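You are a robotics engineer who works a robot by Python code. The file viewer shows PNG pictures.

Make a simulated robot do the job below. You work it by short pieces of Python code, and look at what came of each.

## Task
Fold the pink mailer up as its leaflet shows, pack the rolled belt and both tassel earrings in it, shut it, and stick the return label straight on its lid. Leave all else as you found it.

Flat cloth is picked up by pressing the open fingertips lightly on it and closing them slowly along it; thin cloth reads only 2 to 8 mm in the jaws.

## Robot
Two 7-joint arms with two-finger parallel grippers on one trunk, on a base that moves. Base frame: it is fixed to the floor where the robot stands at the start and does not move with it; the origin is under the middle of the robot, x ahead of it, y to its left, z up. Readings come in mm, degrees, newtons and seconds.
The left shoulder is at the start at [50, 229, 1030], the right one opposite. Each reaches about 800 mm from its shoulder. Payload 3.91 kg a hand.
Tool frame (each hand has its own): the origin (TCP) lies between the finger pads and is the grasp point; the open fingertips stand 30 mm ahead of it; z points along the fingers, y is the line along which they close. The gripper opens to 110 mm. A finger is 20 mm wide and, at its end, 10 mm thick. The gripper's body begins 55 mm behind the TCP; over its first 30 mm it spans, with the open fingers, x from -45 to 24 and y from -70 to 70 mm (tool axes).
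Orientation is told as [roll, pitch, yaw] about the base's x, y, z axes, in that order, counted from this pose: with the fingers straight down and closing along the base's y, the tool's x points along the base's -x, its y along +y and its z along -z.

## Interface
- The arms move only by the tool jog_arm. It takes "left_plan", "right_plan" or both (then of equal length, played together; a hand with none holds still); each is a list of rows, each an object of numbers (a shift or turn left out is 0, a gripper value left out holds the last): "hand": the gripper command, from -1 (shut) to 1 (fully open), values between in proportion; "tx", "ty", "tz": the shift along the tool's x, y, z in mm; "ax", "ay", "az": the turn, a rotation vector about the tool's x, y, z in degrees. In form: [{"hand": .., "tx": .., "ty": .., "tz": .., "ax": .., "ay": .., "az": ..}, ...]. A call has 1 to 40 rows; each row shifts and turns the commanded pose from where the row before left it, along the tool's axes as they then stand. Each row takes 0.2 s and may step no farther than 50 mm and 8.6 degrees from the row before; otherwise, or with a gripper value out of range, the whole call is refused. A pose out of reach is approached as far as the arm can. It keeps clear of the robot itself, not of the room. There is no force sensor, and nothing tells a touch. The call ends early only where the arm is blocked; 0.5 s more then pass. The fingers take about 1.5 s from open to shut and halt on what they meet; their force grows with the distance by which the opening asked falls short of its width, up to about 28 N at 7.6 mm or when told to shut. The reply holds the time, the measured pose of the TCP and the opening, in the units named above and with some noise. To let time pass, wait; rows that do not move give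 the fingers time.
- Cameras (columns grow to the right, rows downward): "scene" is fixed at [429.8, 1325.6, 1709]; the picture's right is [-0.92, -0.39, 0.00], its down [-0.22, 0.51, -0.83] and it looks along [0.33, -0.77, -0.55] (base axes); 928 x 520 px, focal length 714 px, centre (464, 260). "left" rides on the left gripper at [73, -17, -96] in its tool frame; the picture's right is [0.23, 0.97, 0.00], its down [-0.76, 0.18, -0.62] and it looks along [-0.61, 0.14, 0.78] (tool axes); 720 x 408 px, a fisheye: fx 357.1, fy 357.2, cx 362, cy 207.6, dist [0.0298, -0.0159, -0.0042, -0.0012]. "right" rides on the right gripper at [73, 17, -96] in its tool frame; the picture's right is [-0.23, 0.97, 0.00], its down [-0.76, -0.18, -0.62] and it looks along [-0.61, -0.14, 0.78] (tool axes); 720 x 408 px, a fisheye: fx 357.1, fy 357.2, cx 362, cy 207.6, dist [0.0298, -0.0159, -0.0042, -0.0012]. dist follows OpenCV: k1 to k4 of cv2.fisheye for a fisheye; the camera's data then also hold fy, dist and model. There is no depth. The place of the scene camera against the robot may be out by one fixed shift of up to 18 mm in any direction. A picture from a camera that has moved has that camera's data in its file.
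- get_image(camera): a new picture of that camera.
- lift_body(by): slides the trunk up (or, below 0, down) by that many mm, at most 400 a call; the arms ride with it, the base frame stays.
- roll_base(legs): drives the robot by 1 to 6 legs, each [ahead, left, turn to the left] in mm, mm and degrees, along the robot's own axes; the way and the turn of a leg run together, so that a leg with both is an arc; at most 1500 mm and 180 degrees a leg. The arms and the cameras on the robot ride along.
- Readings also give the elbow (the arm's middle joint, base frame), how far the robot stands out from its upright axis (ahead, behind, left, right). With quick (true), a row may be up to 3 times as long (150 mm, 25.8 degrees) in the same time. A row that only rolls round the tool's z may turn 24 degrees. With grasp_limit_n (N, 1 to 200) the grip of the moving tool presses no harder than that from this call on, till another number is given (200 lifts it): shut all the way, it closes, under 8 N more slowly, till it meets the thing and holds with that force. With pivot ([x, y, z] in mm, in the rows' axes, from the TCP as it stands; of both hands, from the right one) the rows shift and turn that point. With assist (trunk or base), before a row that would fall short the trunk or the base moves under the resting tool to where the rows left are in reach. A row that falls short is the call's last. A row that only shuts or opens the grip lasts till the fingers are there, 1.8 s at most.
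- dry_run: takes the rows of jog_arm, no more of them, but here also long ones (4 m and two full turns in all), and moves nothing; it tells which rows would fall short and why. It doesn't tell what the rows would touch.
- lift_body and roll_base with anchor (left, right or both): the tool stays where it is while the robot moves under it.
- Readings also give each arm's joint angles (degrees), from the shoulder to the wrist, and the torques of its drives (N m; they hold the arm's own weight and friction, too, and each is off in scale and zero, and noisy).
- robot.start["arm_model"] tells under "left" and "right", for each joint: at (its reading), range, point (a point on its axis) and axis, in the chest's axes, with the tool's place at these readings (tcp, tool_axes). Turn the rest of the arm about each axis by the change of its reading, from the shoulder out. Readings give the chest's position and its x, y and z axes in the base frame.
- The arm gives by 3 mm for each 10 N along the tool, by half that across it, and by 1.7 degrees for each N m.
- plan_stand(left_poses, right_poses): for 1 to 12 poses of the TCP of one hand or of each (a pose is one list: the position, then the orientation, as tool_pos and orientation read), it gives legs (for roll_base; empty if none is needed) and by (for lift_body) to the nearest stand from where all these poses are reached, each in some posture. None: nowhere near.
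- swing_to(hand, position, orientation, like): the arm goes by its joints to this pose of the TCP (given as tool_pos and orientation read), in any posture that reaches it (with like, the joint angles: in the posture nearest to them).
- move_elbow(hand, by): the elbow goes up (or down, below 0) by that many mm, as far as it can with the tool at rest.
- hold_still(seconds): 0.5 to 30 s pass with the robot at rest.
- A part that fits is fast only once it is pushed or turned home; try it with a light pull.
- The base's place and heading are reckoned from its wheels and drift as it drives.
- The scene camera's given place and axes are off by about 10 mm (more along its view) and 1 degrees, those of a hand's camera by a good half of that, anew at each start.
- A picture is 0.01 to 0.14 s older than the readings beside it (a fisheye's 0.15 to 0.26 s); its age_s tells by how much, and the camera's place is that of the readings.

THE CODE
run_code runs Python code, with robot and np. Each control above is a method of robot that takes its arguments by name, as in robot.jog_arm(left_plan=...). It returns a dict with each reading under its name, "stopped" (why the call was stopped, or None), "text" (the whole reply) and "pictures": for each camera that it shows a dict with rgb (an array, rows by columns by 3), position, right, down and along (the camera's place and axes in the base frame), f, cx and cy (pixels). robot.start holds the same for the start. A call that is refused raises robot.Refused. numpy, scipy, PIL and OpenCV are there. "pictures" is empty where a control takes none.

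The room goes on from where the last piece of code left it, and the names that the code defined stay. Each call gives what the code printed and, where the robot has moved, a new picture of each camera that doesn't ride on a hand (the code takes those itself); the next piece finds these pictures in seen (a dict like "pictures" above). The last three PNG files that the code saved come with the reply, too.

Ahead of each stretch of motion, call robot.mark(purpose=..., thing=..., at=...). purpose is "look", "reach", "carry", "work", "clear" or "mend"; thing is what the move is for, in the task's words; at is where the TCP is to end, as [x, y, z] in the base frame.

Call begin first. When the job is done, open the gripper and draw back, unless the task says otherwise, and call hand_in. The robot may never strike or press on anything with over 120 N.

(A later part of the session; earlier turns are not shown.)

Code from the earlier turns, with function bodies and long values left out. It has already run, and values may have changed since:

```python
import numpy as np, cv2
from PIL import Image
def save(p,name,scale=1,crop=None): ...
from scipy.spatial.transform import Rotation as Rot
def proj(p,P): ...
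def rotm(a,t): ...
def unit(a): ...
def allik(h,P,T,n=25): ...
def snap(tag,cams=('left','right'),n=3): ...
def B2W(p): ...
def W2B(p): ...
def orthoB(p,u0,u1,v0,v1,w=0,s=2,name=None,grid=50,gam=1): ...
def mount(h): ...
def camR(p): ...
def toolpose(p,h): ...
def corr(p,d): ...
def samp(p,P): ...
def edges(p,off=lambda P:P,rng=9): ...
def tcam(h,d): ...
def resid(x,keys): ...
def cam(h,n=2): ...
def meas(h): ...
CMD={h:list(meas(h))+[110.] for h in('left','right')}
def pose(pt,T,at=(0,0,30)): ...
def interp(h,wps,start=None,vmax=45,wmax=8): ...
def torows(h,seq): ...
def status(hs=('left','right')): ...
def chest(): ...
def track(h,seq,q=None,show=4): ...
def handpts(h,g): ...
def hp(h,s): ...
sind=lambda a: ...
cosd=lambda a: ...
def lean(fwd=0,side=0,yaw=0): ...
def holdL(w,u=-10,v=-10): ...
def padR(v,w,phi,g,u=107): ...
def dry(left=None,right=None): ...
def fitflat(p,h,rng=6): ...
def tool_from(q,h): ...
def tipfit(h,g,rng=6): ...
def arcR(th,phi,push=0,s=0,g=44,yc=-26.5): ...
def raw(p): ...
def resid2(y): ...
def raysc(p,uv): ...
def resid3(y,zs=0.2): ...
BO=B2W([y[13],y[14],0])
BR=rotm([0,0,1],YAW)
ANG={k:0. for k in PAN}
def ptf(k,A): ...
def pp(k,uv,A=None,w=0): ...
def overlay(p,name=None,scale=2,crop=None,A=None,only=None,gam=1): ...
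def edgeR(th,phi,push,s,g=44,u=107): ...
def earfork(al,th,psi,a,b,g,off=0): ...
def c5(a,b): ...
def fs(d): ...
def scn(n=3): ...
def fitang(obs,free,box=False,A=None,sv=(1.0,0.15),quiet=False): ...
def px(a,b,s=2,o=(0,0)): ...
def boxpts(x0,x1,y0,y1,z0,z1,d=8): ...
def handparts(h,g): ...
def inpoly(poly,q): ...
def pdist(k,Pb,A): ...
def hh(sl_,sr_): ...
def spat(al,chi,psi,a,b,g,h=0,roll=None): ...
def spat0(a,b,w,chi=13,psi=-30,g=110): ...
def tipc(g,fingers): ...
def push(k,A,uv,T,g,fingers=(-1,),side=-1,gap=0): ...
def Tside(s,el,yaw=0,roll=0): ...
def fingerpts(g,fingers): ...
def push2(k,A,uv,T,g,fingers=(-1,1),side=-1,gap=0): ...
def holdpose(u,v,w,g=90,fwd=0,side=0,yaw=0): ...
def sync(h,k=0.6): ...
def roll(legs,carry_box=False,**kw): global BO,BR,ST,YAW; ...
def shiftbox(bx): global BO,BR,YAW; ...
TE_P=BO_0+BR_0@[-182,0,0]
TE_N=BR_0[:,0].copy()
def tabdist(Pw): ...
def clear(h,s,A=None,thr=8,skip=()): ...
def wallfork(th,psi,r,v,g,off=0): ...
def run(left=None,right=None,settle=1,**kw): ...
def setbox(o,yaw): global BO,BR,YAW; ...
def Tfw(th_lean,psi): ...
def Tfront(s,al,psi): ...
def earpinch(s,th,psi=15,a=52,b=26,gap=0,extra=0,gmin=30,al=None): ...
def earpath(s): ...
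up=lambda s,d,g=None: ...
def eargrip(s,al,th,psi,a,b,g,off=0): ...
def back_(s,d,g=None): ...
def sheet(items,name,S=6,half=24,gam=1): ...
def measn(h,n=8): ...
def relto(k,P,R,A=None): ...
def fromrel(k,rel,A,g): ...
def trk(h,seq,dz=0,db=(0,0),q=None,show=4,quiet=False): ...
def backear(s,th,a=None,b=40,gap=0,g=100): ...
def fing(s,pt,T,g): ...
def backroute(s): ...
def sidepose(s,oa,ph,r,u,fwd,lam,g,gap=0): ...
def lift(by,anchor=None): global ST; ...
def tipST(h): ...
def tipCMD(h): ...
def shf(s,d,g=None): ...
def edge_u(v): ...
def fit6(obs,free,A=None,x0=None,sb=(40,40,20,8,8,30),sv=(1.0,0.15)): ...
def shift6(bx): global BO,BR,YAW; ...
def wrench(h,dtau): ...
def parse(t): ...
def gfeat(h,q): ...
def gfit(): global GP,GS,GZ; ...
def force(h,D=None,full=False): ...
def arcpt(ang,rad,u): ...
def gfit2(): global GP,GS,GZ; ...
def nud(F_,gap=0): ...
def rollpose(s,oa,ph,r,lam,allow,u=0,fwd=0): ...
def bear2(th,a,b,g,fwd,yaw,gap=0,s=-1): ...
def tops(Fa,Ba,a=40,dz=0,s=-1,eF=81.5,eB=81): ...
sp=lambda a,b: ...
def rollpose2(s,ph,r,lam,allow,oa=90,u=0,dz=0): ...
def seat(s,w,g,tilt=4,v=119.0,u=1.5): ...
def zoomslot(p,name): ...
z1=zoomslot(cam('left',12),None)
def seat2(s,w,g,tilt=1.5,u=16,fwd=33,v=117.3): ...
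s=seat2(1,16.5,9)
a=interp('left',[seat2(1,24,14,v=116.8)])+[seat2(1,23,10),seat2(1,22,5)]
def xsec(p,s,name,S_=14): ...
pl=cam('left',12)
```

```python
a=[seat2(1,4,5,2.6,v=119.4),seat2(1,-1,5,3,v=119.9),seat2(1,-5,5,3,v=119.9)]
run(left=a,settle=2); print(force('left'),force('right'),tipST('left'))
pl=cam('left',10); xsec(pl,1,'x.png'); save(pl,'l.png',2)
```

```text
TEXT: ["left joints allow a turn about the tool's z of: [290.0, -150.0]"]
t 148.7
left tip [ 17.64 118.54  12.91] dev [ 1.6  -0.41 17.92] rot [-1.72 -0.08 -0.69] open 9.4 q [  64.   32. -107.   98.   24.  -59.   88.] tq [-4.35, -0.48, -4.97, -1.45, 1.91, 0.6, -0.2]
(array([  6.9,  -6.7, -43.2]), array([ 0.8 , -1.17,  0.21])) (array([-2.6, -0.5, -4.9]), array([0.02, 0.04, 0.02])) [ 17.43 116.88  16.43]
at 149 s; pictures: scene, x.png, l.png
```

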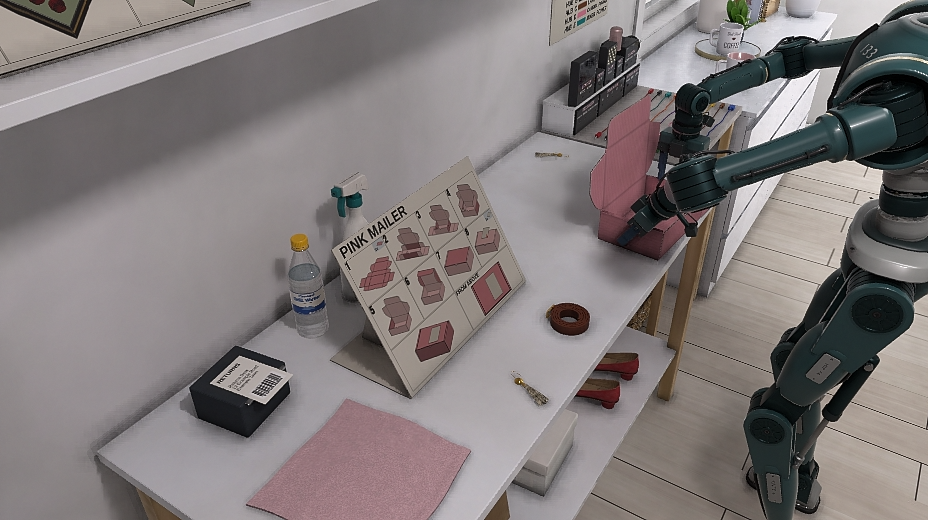

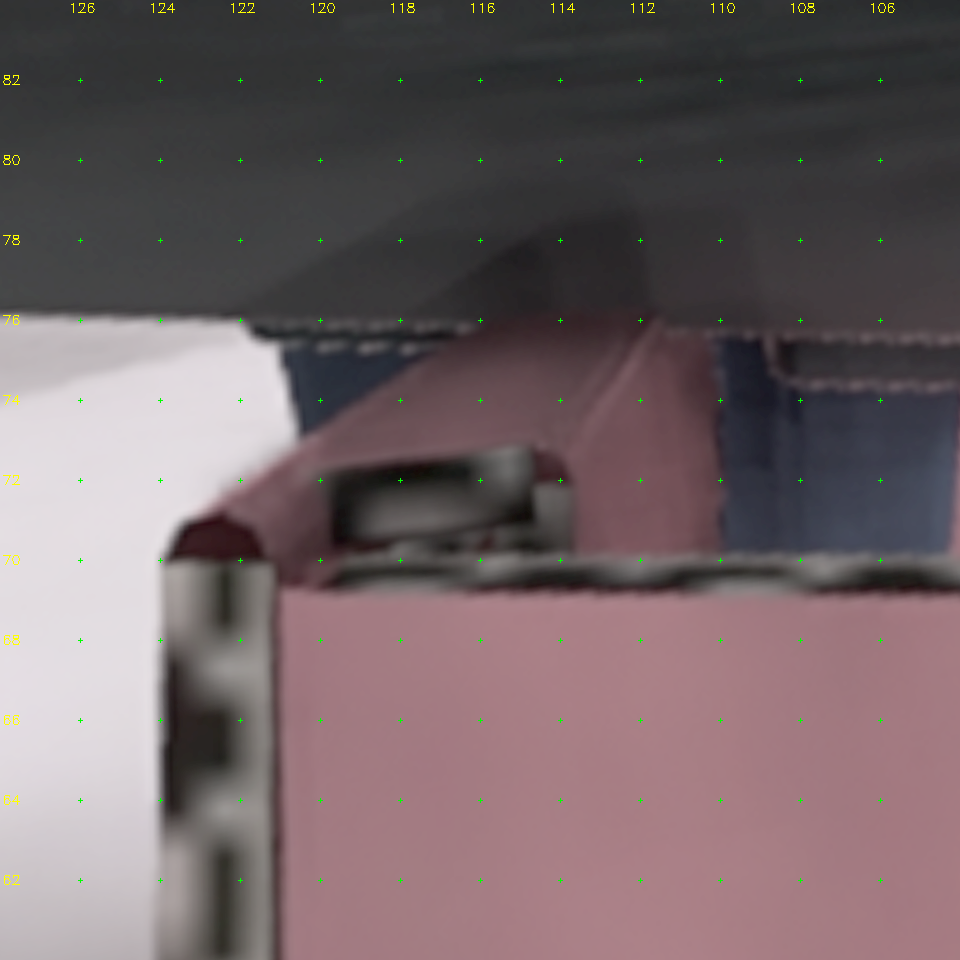

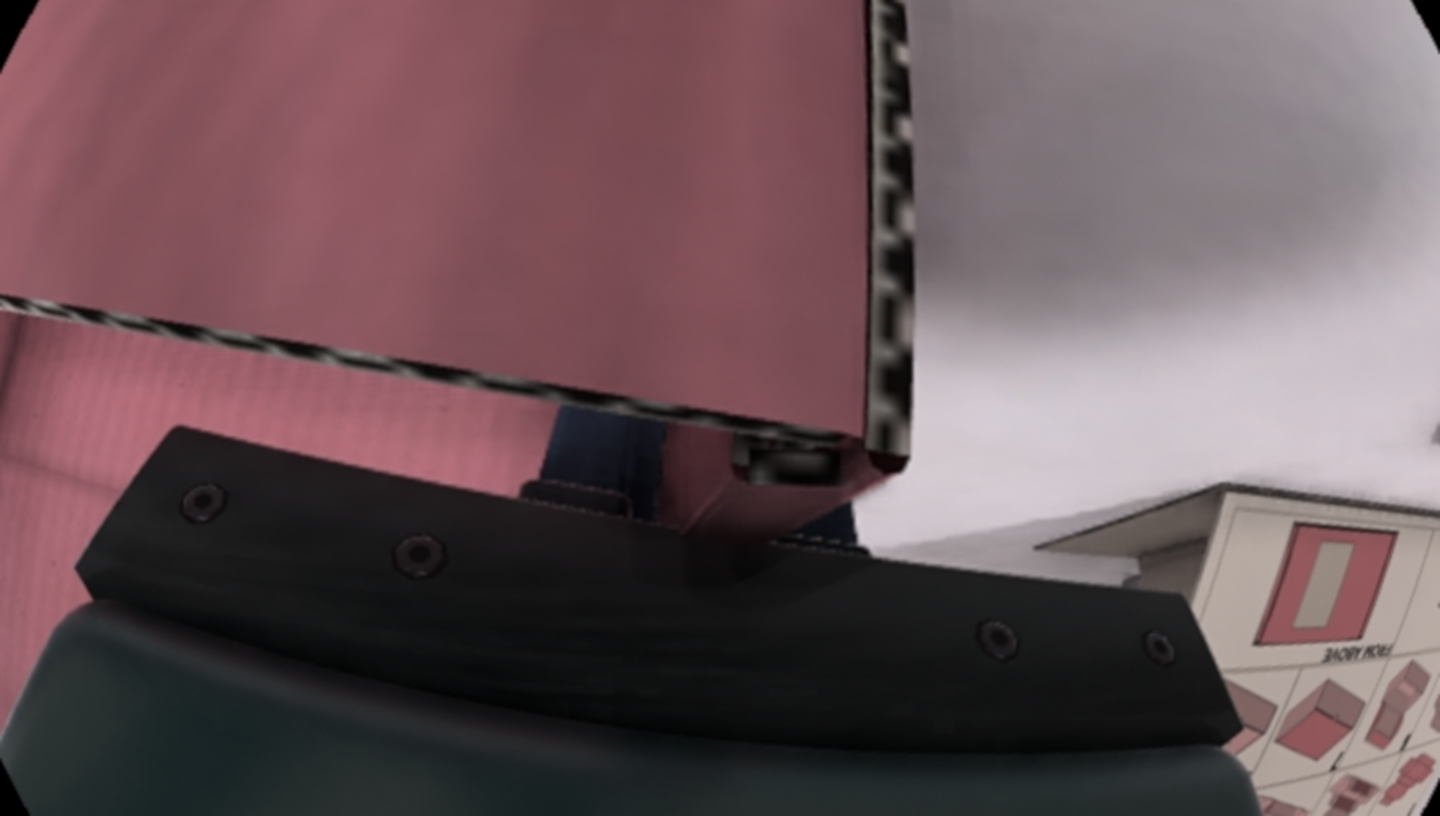

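```python
a=[seat2(1,6,5,2,v=118.5),seat2(1,15,12,1,v=117.5),seat2(1,21,22,0,v=116.9)]
robot.mark(purpose='work',thing='pink mailer: left inner wall, check',at=[float(x) for x in a[-1][0]])
run(left=a,settle=2); print(force('left'),force('right'),tipST('left'))
pl=cam('left',10); xsec(pl,1,'x.png'); save(pl,'l.png',2)
```

```text
TEXT: ["left joints allow a turn about the tool's z of: [300.0, -150.0]"]
t 149.9
left tip [ 15.82 116.67  21.61] dev [-0.25 -0.28  0.56] rot [ 0.08 -0.16  0.08] open 21.9 q [  65.   33. -107.  100.   25.  -60.   90.] tq [10.37, 1.45, 6.06, 2.79, -0.29, 0.0, 0.01]
(array([0. , 1.3, 2.4]), array([-0.25,  0.18, -0.18])) (array([ 2.2,  0.9, -7.9]), array([-0.02,  0.21,  0.06])) [ 16.86 117.83  23.83]
at 150 s; pictures: scene, x.png, l.png
```

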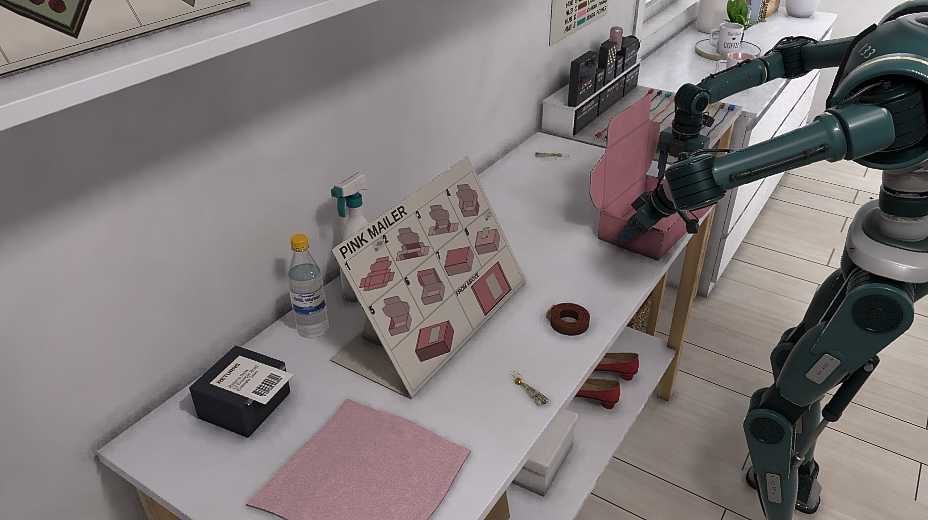

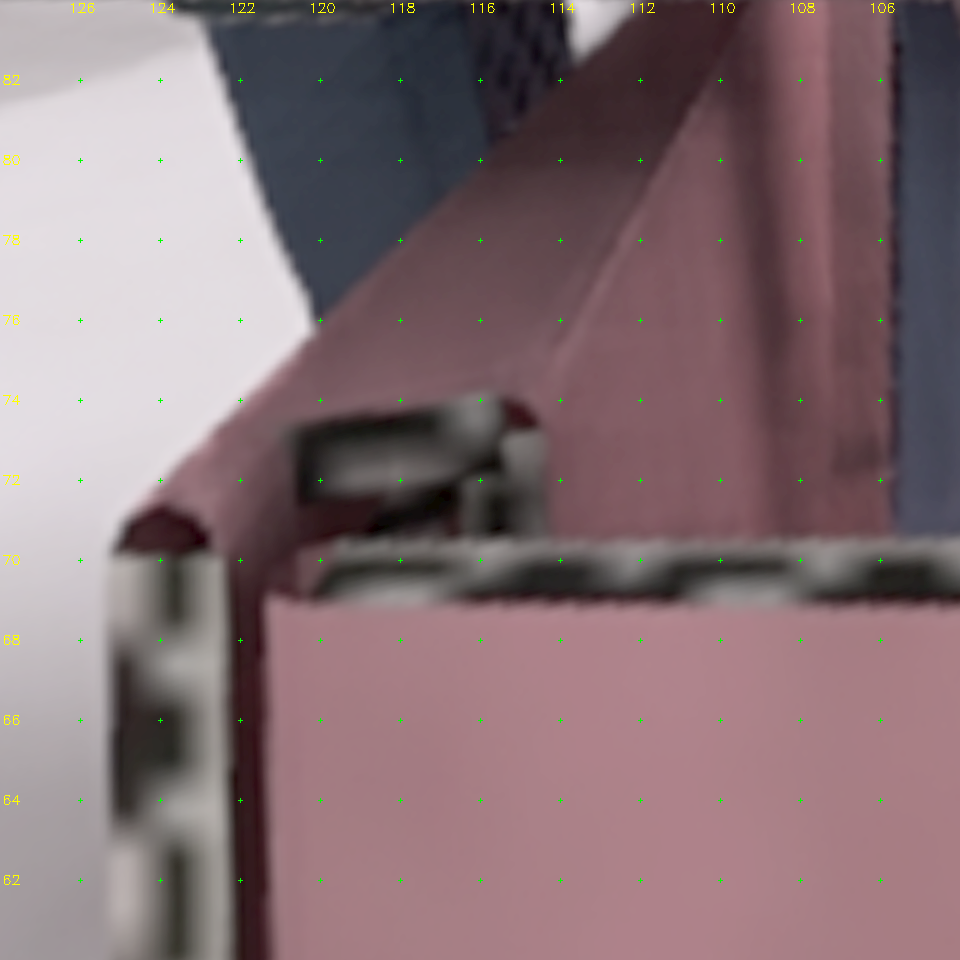

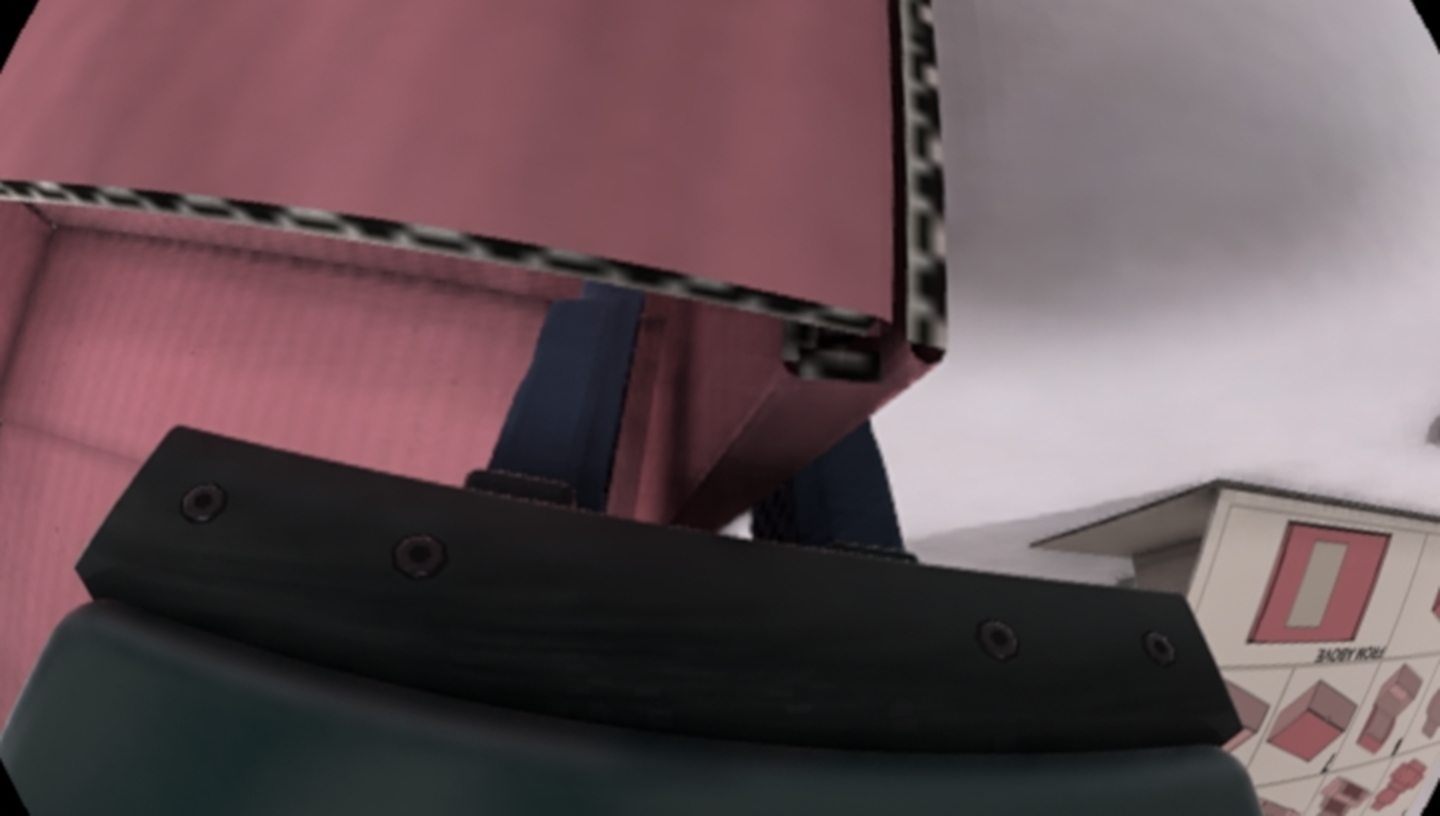

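```python
ANG.update(oL=89.5,sL=82,iL=98.5,eFL=90,eBL=90)
shiftbox([0,1.0,0])
FLAT=(BO.copy(),BR.copy())
def tiltbox(t,dz=0):
    "tip the box about its left bottom edge; t>0 raises the right side"
    global BO,BR
    o,R=FLAT; piv=o+R@[0,121.3,-1.9]; BR=R@rotm([1,0,0],-t); BO=piv-BR@[0,121.3,-1.9]+[0,0,dz]
def LG(t,g=0,dz=0):
    tiltbox(t,dz); s=seat2(1,17,g,0,v=117.0); tiltbox(0); return s
def RSP(t,oa,ph,r,lam,g,gap=0,out=0):
    tiltbox(t); s=sidepose(-1,oa,ph,r,0,0,lam,g,gap); s=shf(s,(0,-out,0)); tiltbox(0); return s
TL=6.5
Rin=RSP(TL,0,0,54,51,0,gap=4); Rpre=RSP(TL,0,0,54,51,0,gap=3,out=27)
def showR(s,t,A={},thr=10):
    tiltbox(t); o=clear('right',s,A,thr=thr); tiltbox(0); print(W2B(s[0]+s[1]@[0,s[2]/2+4,30]).round(),round(s[2]),o)
A83=dict(F=83.5,B=83.5)
r0=interp('right',[tops(85.5,85.5,dz=-3),tops(83,83,dz=-1),tops(82,82,dz=14)])
mid=(shf(Rpre,(0,-8,62))[0],Rot.from_matrix(r0[-1][1]).as_matrix()@Rot.from_rotvec(0.85*Rot.from_matrix(r0[-1][1].T@Rpre[1]).as_rotvec()).as_matrix(),4)
r1=interp('right',[mid,Rpre],start=r0[-1],wmax=8.5)
for s in r1+[Rin]: showR(s,TL,A83)
print(trk('right',r0+r1,show=4))
KR=[(TL,7,4,54,50,0),(5.5,15,8,54,49,6),(3.5,25,12,54,47,20),(1.5,36,17,54,43,36),(0,48,23,54,38,50),(0,60,31,53.5,33,60),(0,72,40,53,27,60),(0,81,48,52.5,23,60),(0,87,58,52,21,60),(0,88.5,74,51.5,20,60),(0,89,90,51,20,60)]
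for k in KR: s=RSP(*k); print(k[:3],end=' '); showR(s,k[0],dict(A83,oR=k[1],sR=k[2]/2,iR=k[2]/2,eFR=90,eBR=90)); 
print(trk('right',r0+r1+interp('right',[RSP(*k) for k in KR],start=r1[-1]),quiet=True)); print(hh(LG(0),RSP(*KR[-1])))
```

```text
box [ 583.61 -226.71  800.4 ] -15.2
[ -44. -135.   87.] 78 f+/eFR 9
[ -40. -148.   87.] 70 
[ -36. -163.   86.] 62 
[ -31. -178.   86.] 54 
[ -25. -194.   85.] 45 
[ -20. -212.   84.] 37 
[ -15. -231.   82.] 29 
[ -11. -250.   80.] 21 
[  -7. -270.   77.] 12 
[  -4. -290.   73.] 4 
[  -2. -286.   43.] 2 
[  -0. -282.   12.] 0 f-/table -9, f+/table -2, body/table 10
[  -0. -255.    8.] 0 f-/table -13, f+/table -6, f+/iR 3, body/table 5
0 [ 60.  30. -80.  91.  64. -85. -26.] err 0.0 marg 30
4 [ 57.  38. -73.  92.  73. -84. -20.] err 0.0 marg 31
8 [ 44.  48. -57.  87.  86. -80. -13.] err 0.0 marg 35
12 [ 27.  52. -33.  78.  96. -80.  -6.] err 0.0 marg 35
14 [ 19.  42. -23.  69.  92. -77.  -4.] err 0.0 marg 38
((0, 28), array([ 18.52,  41.64, -22.57,  68.95,  91.59, -77.26,  -4.06]))
(6.5, 7, 4) [  -0. -253.   44.] 0 f+/iR 1
(5.5, 15, 8) [   0. -247.   64.] 6 f+/iR 1
(3.5, 25, 12) [  -0. -237.   80.] 20 f+/iR 1
(1.5, 36, 17) [   0. -220.   94.] 36 f+/iR 1
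(0, 48, 23) [   0. -196.  108.] 50 f+/iR -0
(0, 60, 31) [  -0. -162.  122.] 60 f+/iR -1
(0, 72, 40) [   0. -126.  126.] 60 f+/iR -1
(0, 81, 48) [  0. -99. 120.] 60 f+/iR -1
(0, 87, 58) [ -0. -80. 110.] 60 f+/iR 0
(0, 88.5, 74) [  0. -70.  95.] 60 f-/oR 7, f-/sR 7, f+/iR 1
(0, 89, 90) [ -0. -66.  81.] 60 f-/eFR 8, f-/eBR 8, f-/oR 4, f-/sR 8, f+/iR 1
((0, 28), array([ 47.11,  34.7 , -64.08,  93.15,  67.8 , -73.93,  53.14]))
108
at 150 s; pictures: none, as the robot has not moved
```

```python
def tabdist(Pw):
    a=-(Pw-TE_P)@TE_N; z=Pw[:,2]-798.4
    return np.where((a>0)&(z>0),np.hypot(a,z),np.maximum(a,z)).min()
TL=7.0
Rin=RSP(TL,0,0,60,52,0,gap=4); Rpre=RSP(TL,0,0,60,52,0,gap=2,out=22)
mid=(shf(Rpre,(0,-8,58))[0],Rot.from_matrix(r0[-1][1]).as_matrix()@Rot.from_rotvec(0.85*Rot.from_matrix(r0[-1][1].T@Rpre[1]).as_rotvec()).as_matrix(),4)
r1=interp('right',[mid,Rpre],start=r0[-1],wmax=8.5)
for s in r1[-4:]+[Rin]: showR(s,TL,A83,thr=16)
l0=[LG(0,12),LG(0,2),LG(0,2)]
l1=[LG(0,2)]+[LG(t,2,1) for t in(1,2.5,4,5.5,6.6,7)]
if dry(left=l0+l1,right=r0+r1):
    robot.mark(purpose='clear',thing='pink mailer: front and back wall',at=[float(x) for x in r0[-1][0]])
    run(left=l0,right=r0,settle=0,quiet=True)
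    robot.mark(purpose='reach',thing='pink mailer: right side wall',at=[float(x) for x in Rpre[0]])
    run(left=l1,right=r1,settle=2); ANG.update(A83); print(force('left'),force('right'))
    tiltbox(TL,1)
    pl=cam('left');pr=cam('right'); overlay(pl,'l.png',2,gam=0.8); overlay(pr,'r.png',2,gam=0.8); ps=scn(); overlay(ps,'s.png',6,(565,90,745,290)); tiltbox(0)
```

```text
[  -7. -269.   88.] 12 
[  -4. -290.   86.] 4 
[  -2. -285.   57.] 2 
[  -0. -281.   29.] 0 f+/iR 15
[   0. -259.   24.] 0 f-/iR 13, f+/iR 4
every row is in reach
TEXT: ["left joints allow a turn about the tool's z of: [300.0, -150.0]", "right joints allow a turn about the tool's z of: [220.0, -150.0]"]
TEXT: ["left joints allow a turn about the tool's z of: [300.0, -160.0]", "right joints allow a turn about the tool's z of: [190.0, -170.0]"]
t 154.4
left tip [ 16.58 119.54  18.07] dev [ 0.49  0.15 -0.36] rot [ 0.25 -0.21 -0.19] open 9.1 q [  63.   37. -106.  100.   24.  -51.   91.] tq [9.46, 0.99, 6.04, 2.96, -0.14, 0.11, 0.13]
right tip [   0.6 -282.1   27. ] dev [0.83 1.68 1.27] rot [-0.2   0.32  0.28] open 0.0 q [ 38.  56. -64.  71. 120. -60.  -8.] tq [10.18, 6.79, 5.14, 1.91, 0.62, -0.13, -0.02]
(array([ 0.4, -0.5,  0.7]), array([0.  , 0.09, 0.11])) (array([-0.1, -0.5,  1.6]), array([-0.19, -0.01,  0.05]))
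at 154 s; pictures: scene, l.png, r.png, s.png
```

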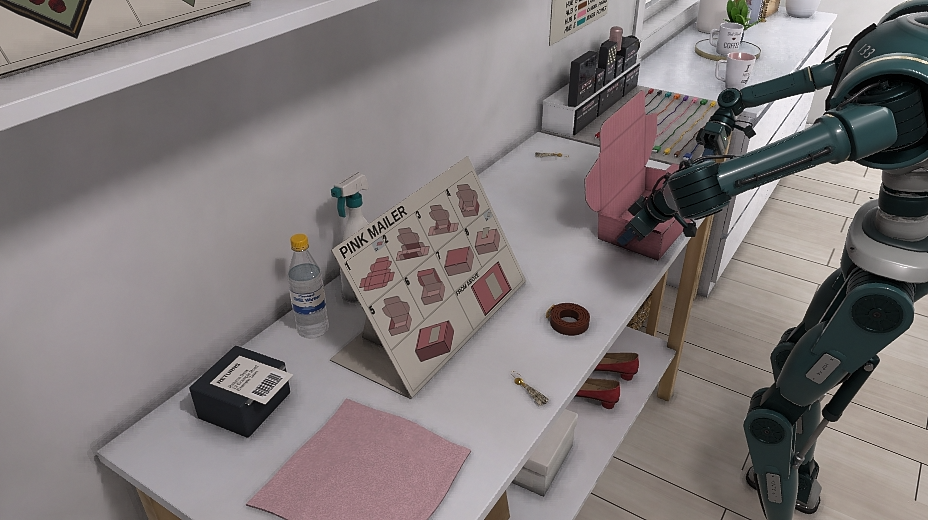

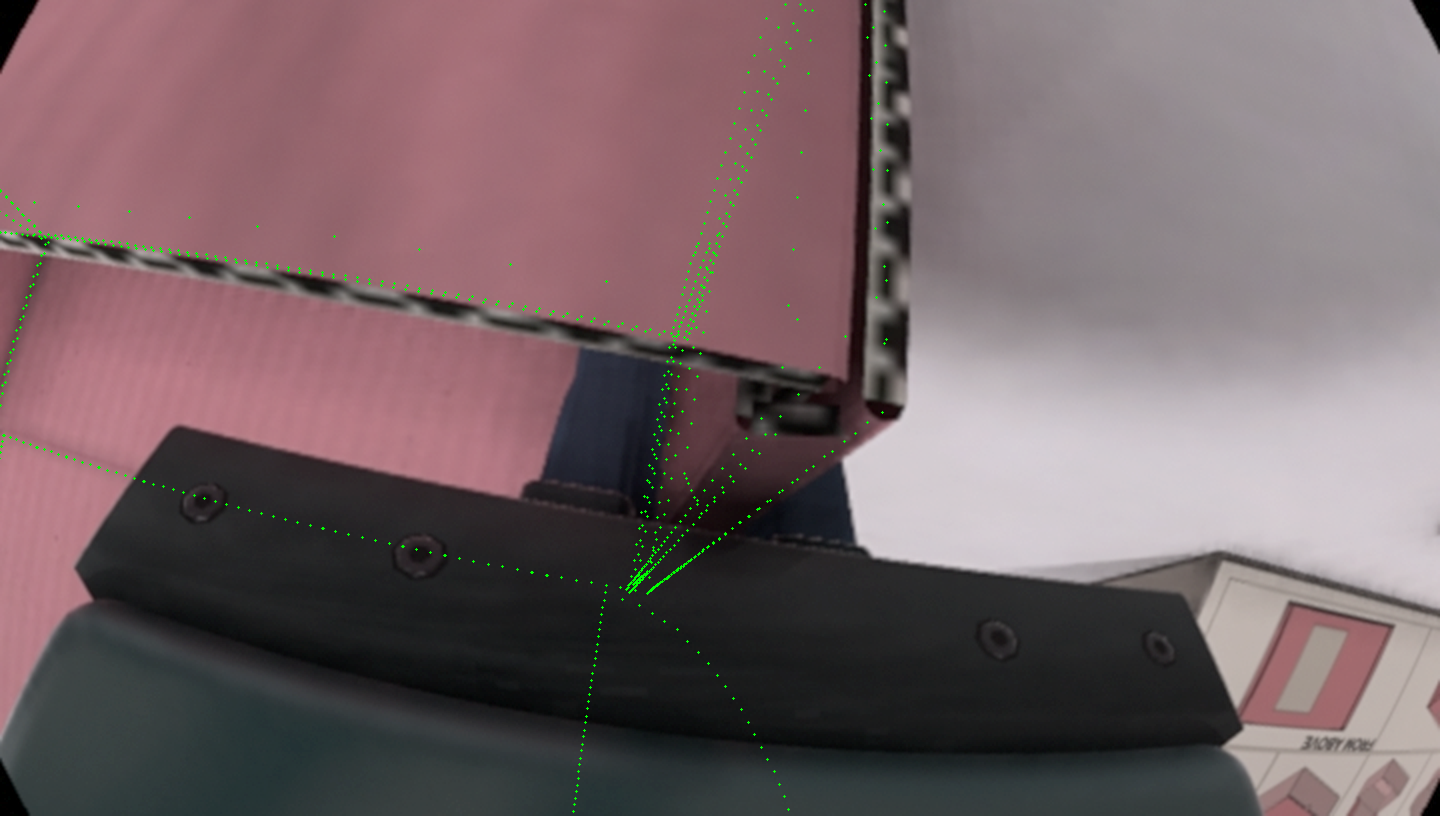

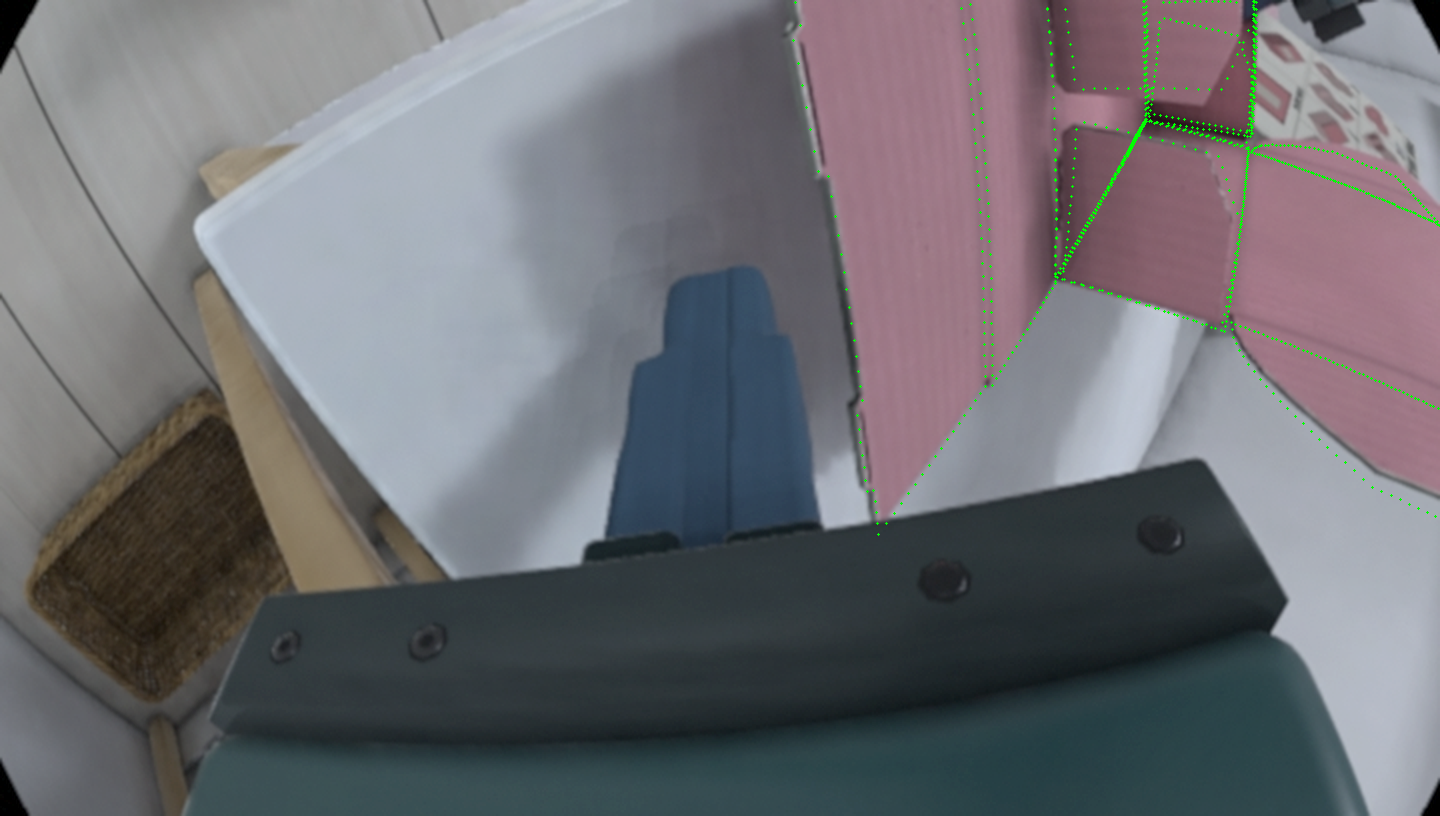

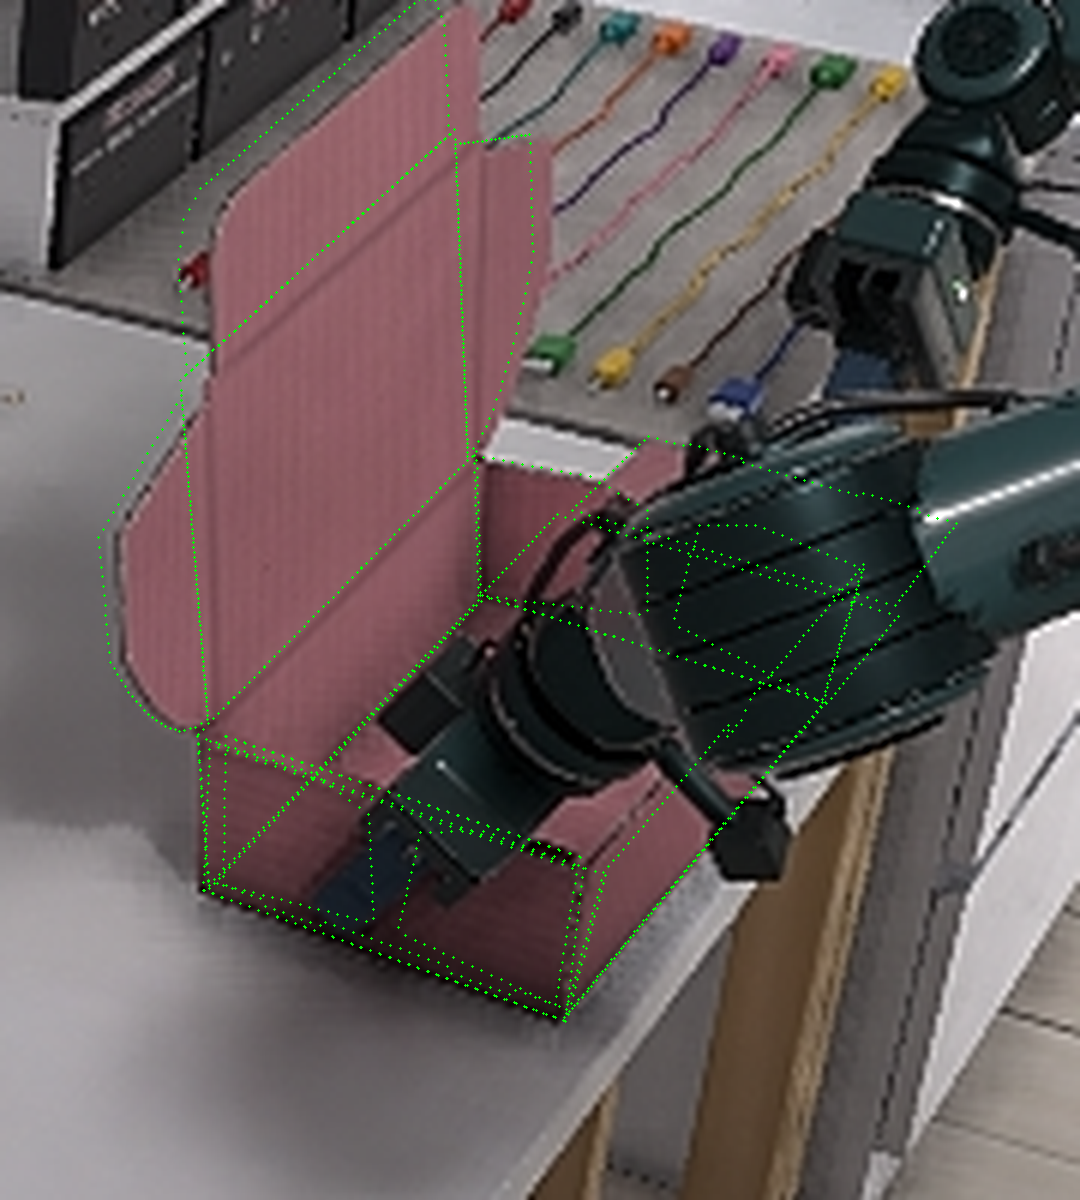

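```python
sync('right',0.6); ANG.update(F=87,B=86.5)
def interp2(keys,vmax=45,wmax=8.5):
    "keys: (left pose or None, right pose or None, least rows)"
    L,R_=[],[]; cl,cr=tuple(CMD['left']),tuple(CMD['right'])
    for kl,kr,n in keys:
        kl=cl if kl is None else tuple(kl[:3]); kr=cr if kr is None else tuple(kr[:3])
        n=max(n,len(interp('left',[kl],start=cl,vmax=vmax,wmax=wmax)),len(interp('right',[kr],start=cr,vmax=vmax,wmax=wmax)))
        L+=interp('left',[(*kl,n)],start=cl,vmax=vmax,wmax=wmax); R_+=interp('right',[(*kr,n)],start=cr,vmax=vmax,wmax=wmax); cl,cr=kl,kr
    return L,R_
KR=[(TL,5,3,59,51,0),(5.5,14,8,57,49,5),(3.5,25,12,54.5,47,19),(1.5,36,17,53.5,43,35),(0,48,23,53.5,38,49),(0,60,31,53,33,60),(0,72,40,52.5,27,60),(0,81,48,52,23,60),(0,86.5,58,51.5,21,60),(0,88,74,51,20,60),(0,88.5,90,50.5,20,60)]
keys=[(None,Rin,2)]+[(LG(k[0],2,1) if k[0]>0 else LG(-0.3,2,-2 if k[1]<50 else -5),RSP(*k),2) for k in KR]
L,R_=interp2(keys); print(len(L))
if dry(left=L,right=R_):
    robot.mark(purpose='work',thing='pink mailer: right side wall',at=[float(x) for x in R_[-1][0]])
    run(left=L,right=R_,settle=2); ANG.update(oR=89,sR=45,iR=45,eFR=90,eBR=90); print(force('left'),force('right'),tipST('right'),tipCMD('right'))
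    pl=cam('left');pr=cam('right'); overlay(pl,'l.png',2,gam=0.8); overlay(pr,'r.png',2,gam=0.8); ps=scn(); overlay(ps,'s.png',6,(565,90,745,290))
```

```text
24
every row is in reach
TEXT: ["left joints allow a turn about the tool's z of: [300.0, -150.0]", "right joints allow a turn about the tool's z of: [120.0, -230.0]"]
t 159.7
left tip [ 17.61 115.77  17.55] dev [ 1.44 -0.99  5.46] rot [-0.09 -0.38 -0.34] open 9.1 q [  64.   33. -108.   99.   24.  -59.   90.] tq [6.11, 0.61, 3.52, 2.16, 0.07, 0.36, 0.22]
right tip [   0.72 -100.03   72.64] dev [ 0.56 -0.94  2.73] rot [ 0.16 -0.25 -0.18] open 59.4 q [ 59.  38. -81.  93.  76. -64.  57.] tq [11.26, 0.89, 5.01, 2.36, 0.34, 0.24, -0.06]
(array([ 0.8, -1.6, -9.8]), array([-0.15, -0.74,  0.11])) (array([-0.4,  0.3, -1.1]), array([ 0.05, -0.01,  0.06])) [   0.5  -101.51   71.73] [  0.   -99.16  69.88]
at 160 s; pictures: scene, l.png, r.png, s.png
```

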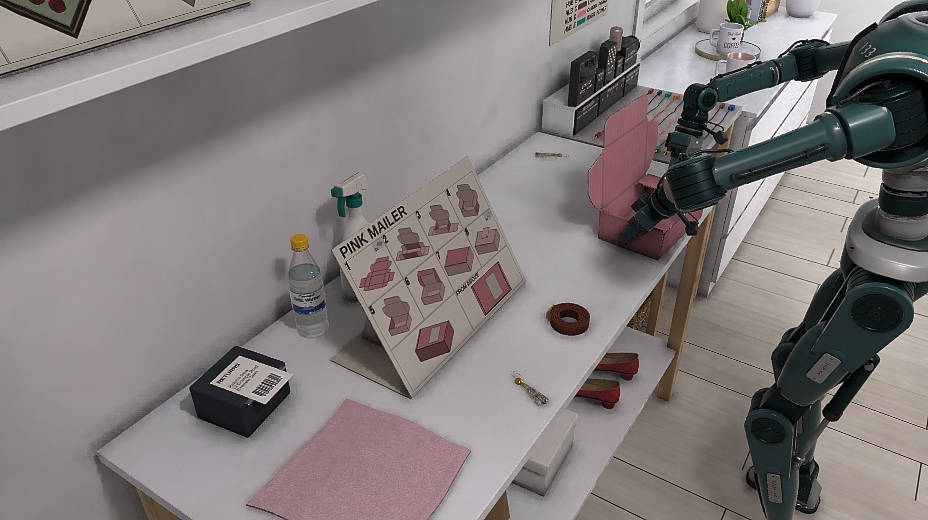

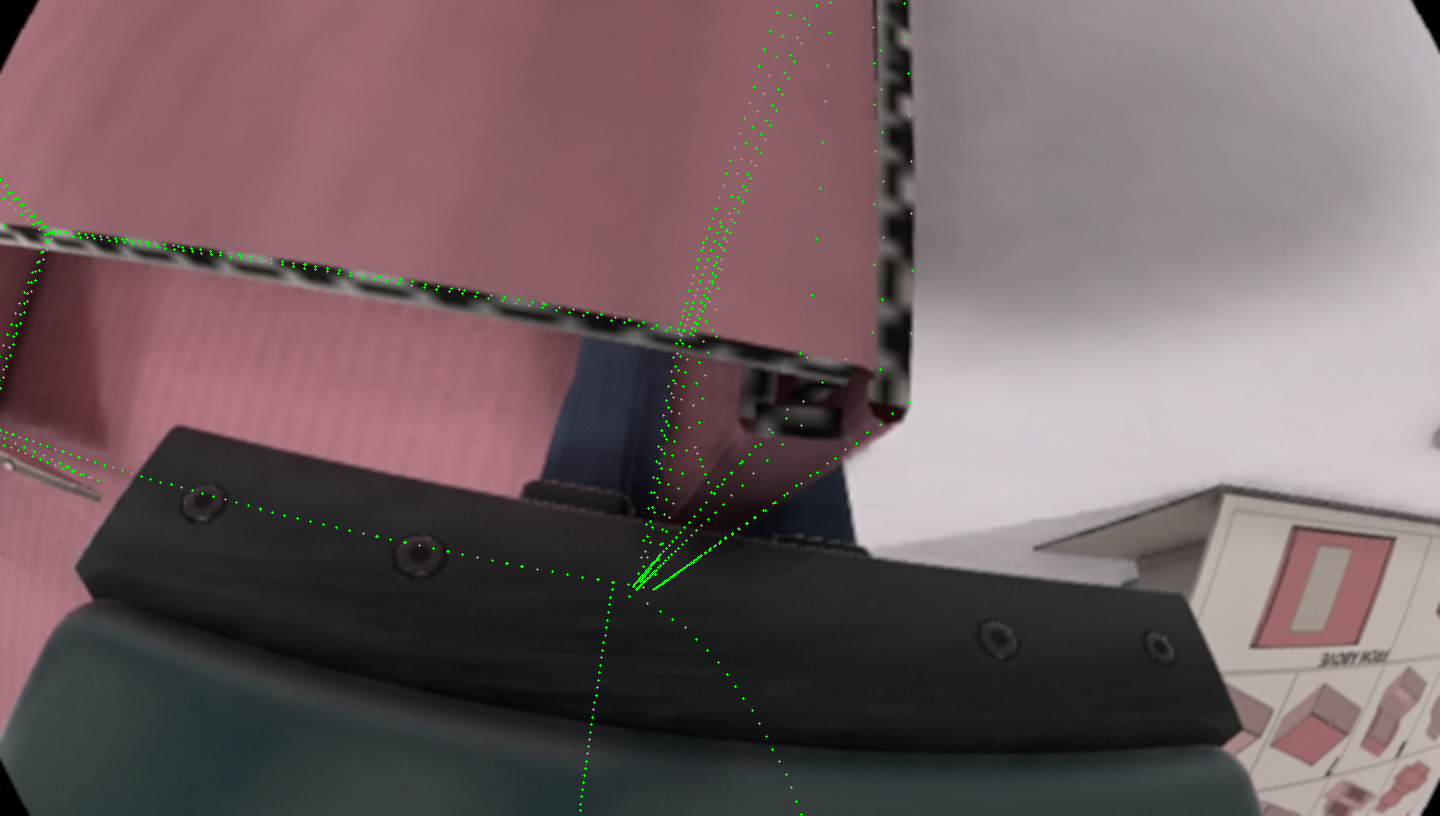

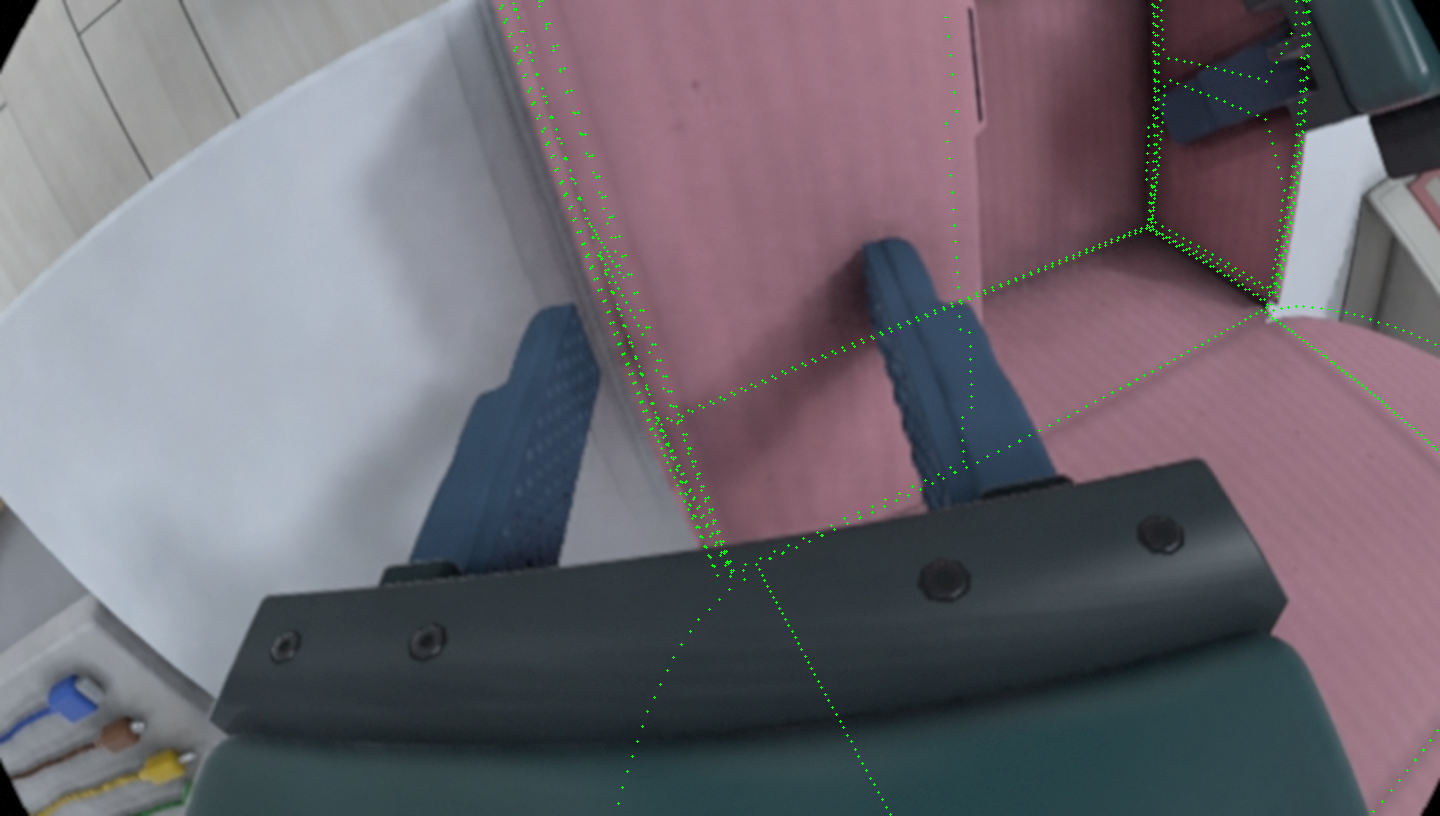

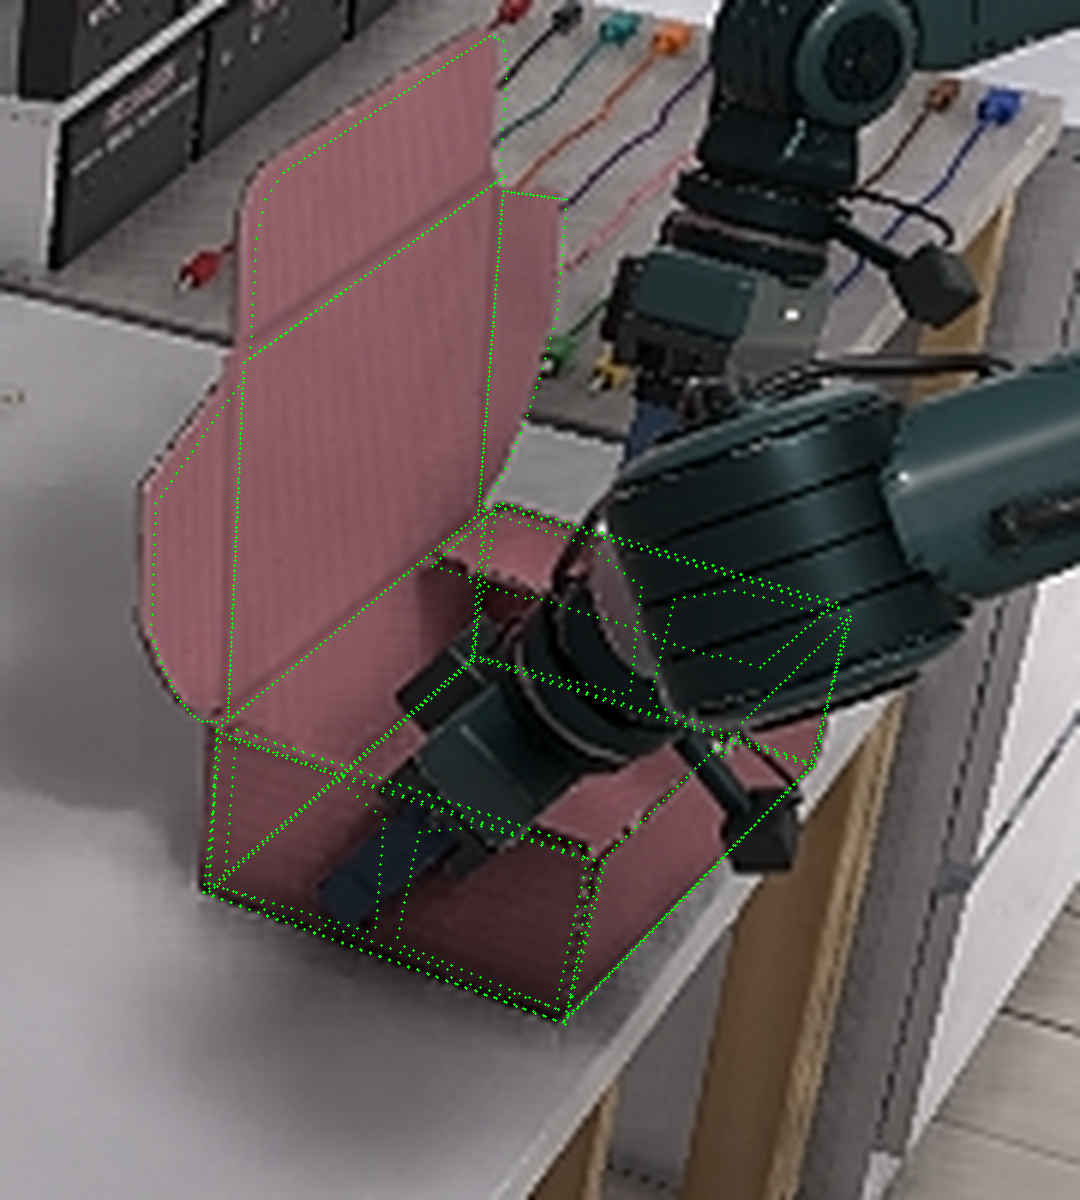

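```python
CMD['right'][0]=CMD['right'][0]+BR@[0.3,-1.0,1.5]; ANG.update(F=86,B=86)
def rollpose3(s,ph,r,lam,allow,fwd,u,oa=90):
    k='LR'[s<0]; t2=ph/2
    while pp('i'+k,(0,s*274),{**ANG,'o'+k:oa,'s'+k:t2,'i'+k:ph-t2},-0.8)[2]<0.4: t2-=1
    A={'o'+k:oa,'s'+k:t2,'i'+k:ph-t2}; g=30
    for i in range(5):
        P,R,_=push2('i'+k,A,(u,s*(199.6+r)),lean(fwd,-s*lam),g,(-s,)); q=W2B(P+np.array([[10,s*g/2,30],[-10,s*g/2,30]])@R.T); q=q[np.argmin(s*q[:,1])]
        g+=(120.1+(q[2]+0.8)/np.tan(np.radians(oa))+1.5+allow-s*q[1])/cosd(lam)
    return push2('i'+k,A,(u,s*(199.6+r)),lean(fwd,-s*lam),g,(-s,)),A
K4=[(103,46.5,18,4,0,0),(118,46,14,3,3,1),(133,46,10,2,8,3),(147,47,6,1,14,6),(160,48,2.5,0.5,21,10)]
ks=[]
for k in K4:
    s,A=rollpose3(-1,*k); ks.append((*s,2)); print(k[0],round(s[2],1),W2B(s[0]+s[1]@[0,s[2]/2,30]).round(),W2B(s[0]+s[1]@[0,-s[2]/2,30]).round(),clear('right',s,A,thr=10),hh(CMD['left'],s))
a=interp('right',ks)
if dry(right=a):
    robot.mark(purpose='work',thing='pink mailer: right inner wall',at=[float(x) for x in a[-1][0]])
    run(right=a,settle=2); ANG.update(A); print(force('left'),force('right'),tipST('right'),tipCMD('right'))
    pl=cam('left');pr=cam('right'); overlay(pr,'r.png',2,gam=0.8); overlay(pl,'l.png',2,gam=0.8)
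```

```text
103 55.6 [ -0. -73.  69.] [   0. -126.   51.] f-/eFR 7, f-/eBR 7, f-/oR 5, f+/iR 1 112
118 50.7 [  1. -76.  58.] [   1. -125.   45.] f-/eFR 6, f-/eBR 7, f-/oR 3, f+/iR 1 103
133 44.1 [  3. -80.  47.] [   3. -124.   40.] f-/eFR 5, f-/eBR 6, f-/oR 2, f-/sR 8, f+/iR 1 95
147 36.3 [  6. -87.  38.] [   6. -123.   34.] f-/eFR 5, f-/eBR 5, f-/oR 1, f-/sR 6, f+/iR 1 90
160 27.4 [ 10. -95.  30.] [  10. -122.   29.] f-/eFR 5, f-/eBR 4, f-/oR 1, f-/sR 3, f-/iR 10, f+/iR 1 88
every row is in reach
TEXT: ["right joints allow a turn about the tool's z of: [140.0, -290.0]"]
t 162.2
right tip [  10.24 -110.01   30.45] dev [ 0.25 -1.42  0.56] rot [-0.05  0.03  0.06] open 27.4 q [ 58.  32. -92.  99.  38. -70.  82.] tq [10.81, 0.13, 4.94, 2.3, -0.34, 0.34, -0.02]
(array([ 0.5, -0.7, -7.9]), array([-0.26, -0.18, -0.15])) (array([ 1. ,  0.9, -2.1]), array([ 0.02, -0.15,  0.02])) [   8.39 -110.15   30.1 ] [  10.   -108.58   29.89]
at 162 s; pictures: scene, r.png, l.png
```

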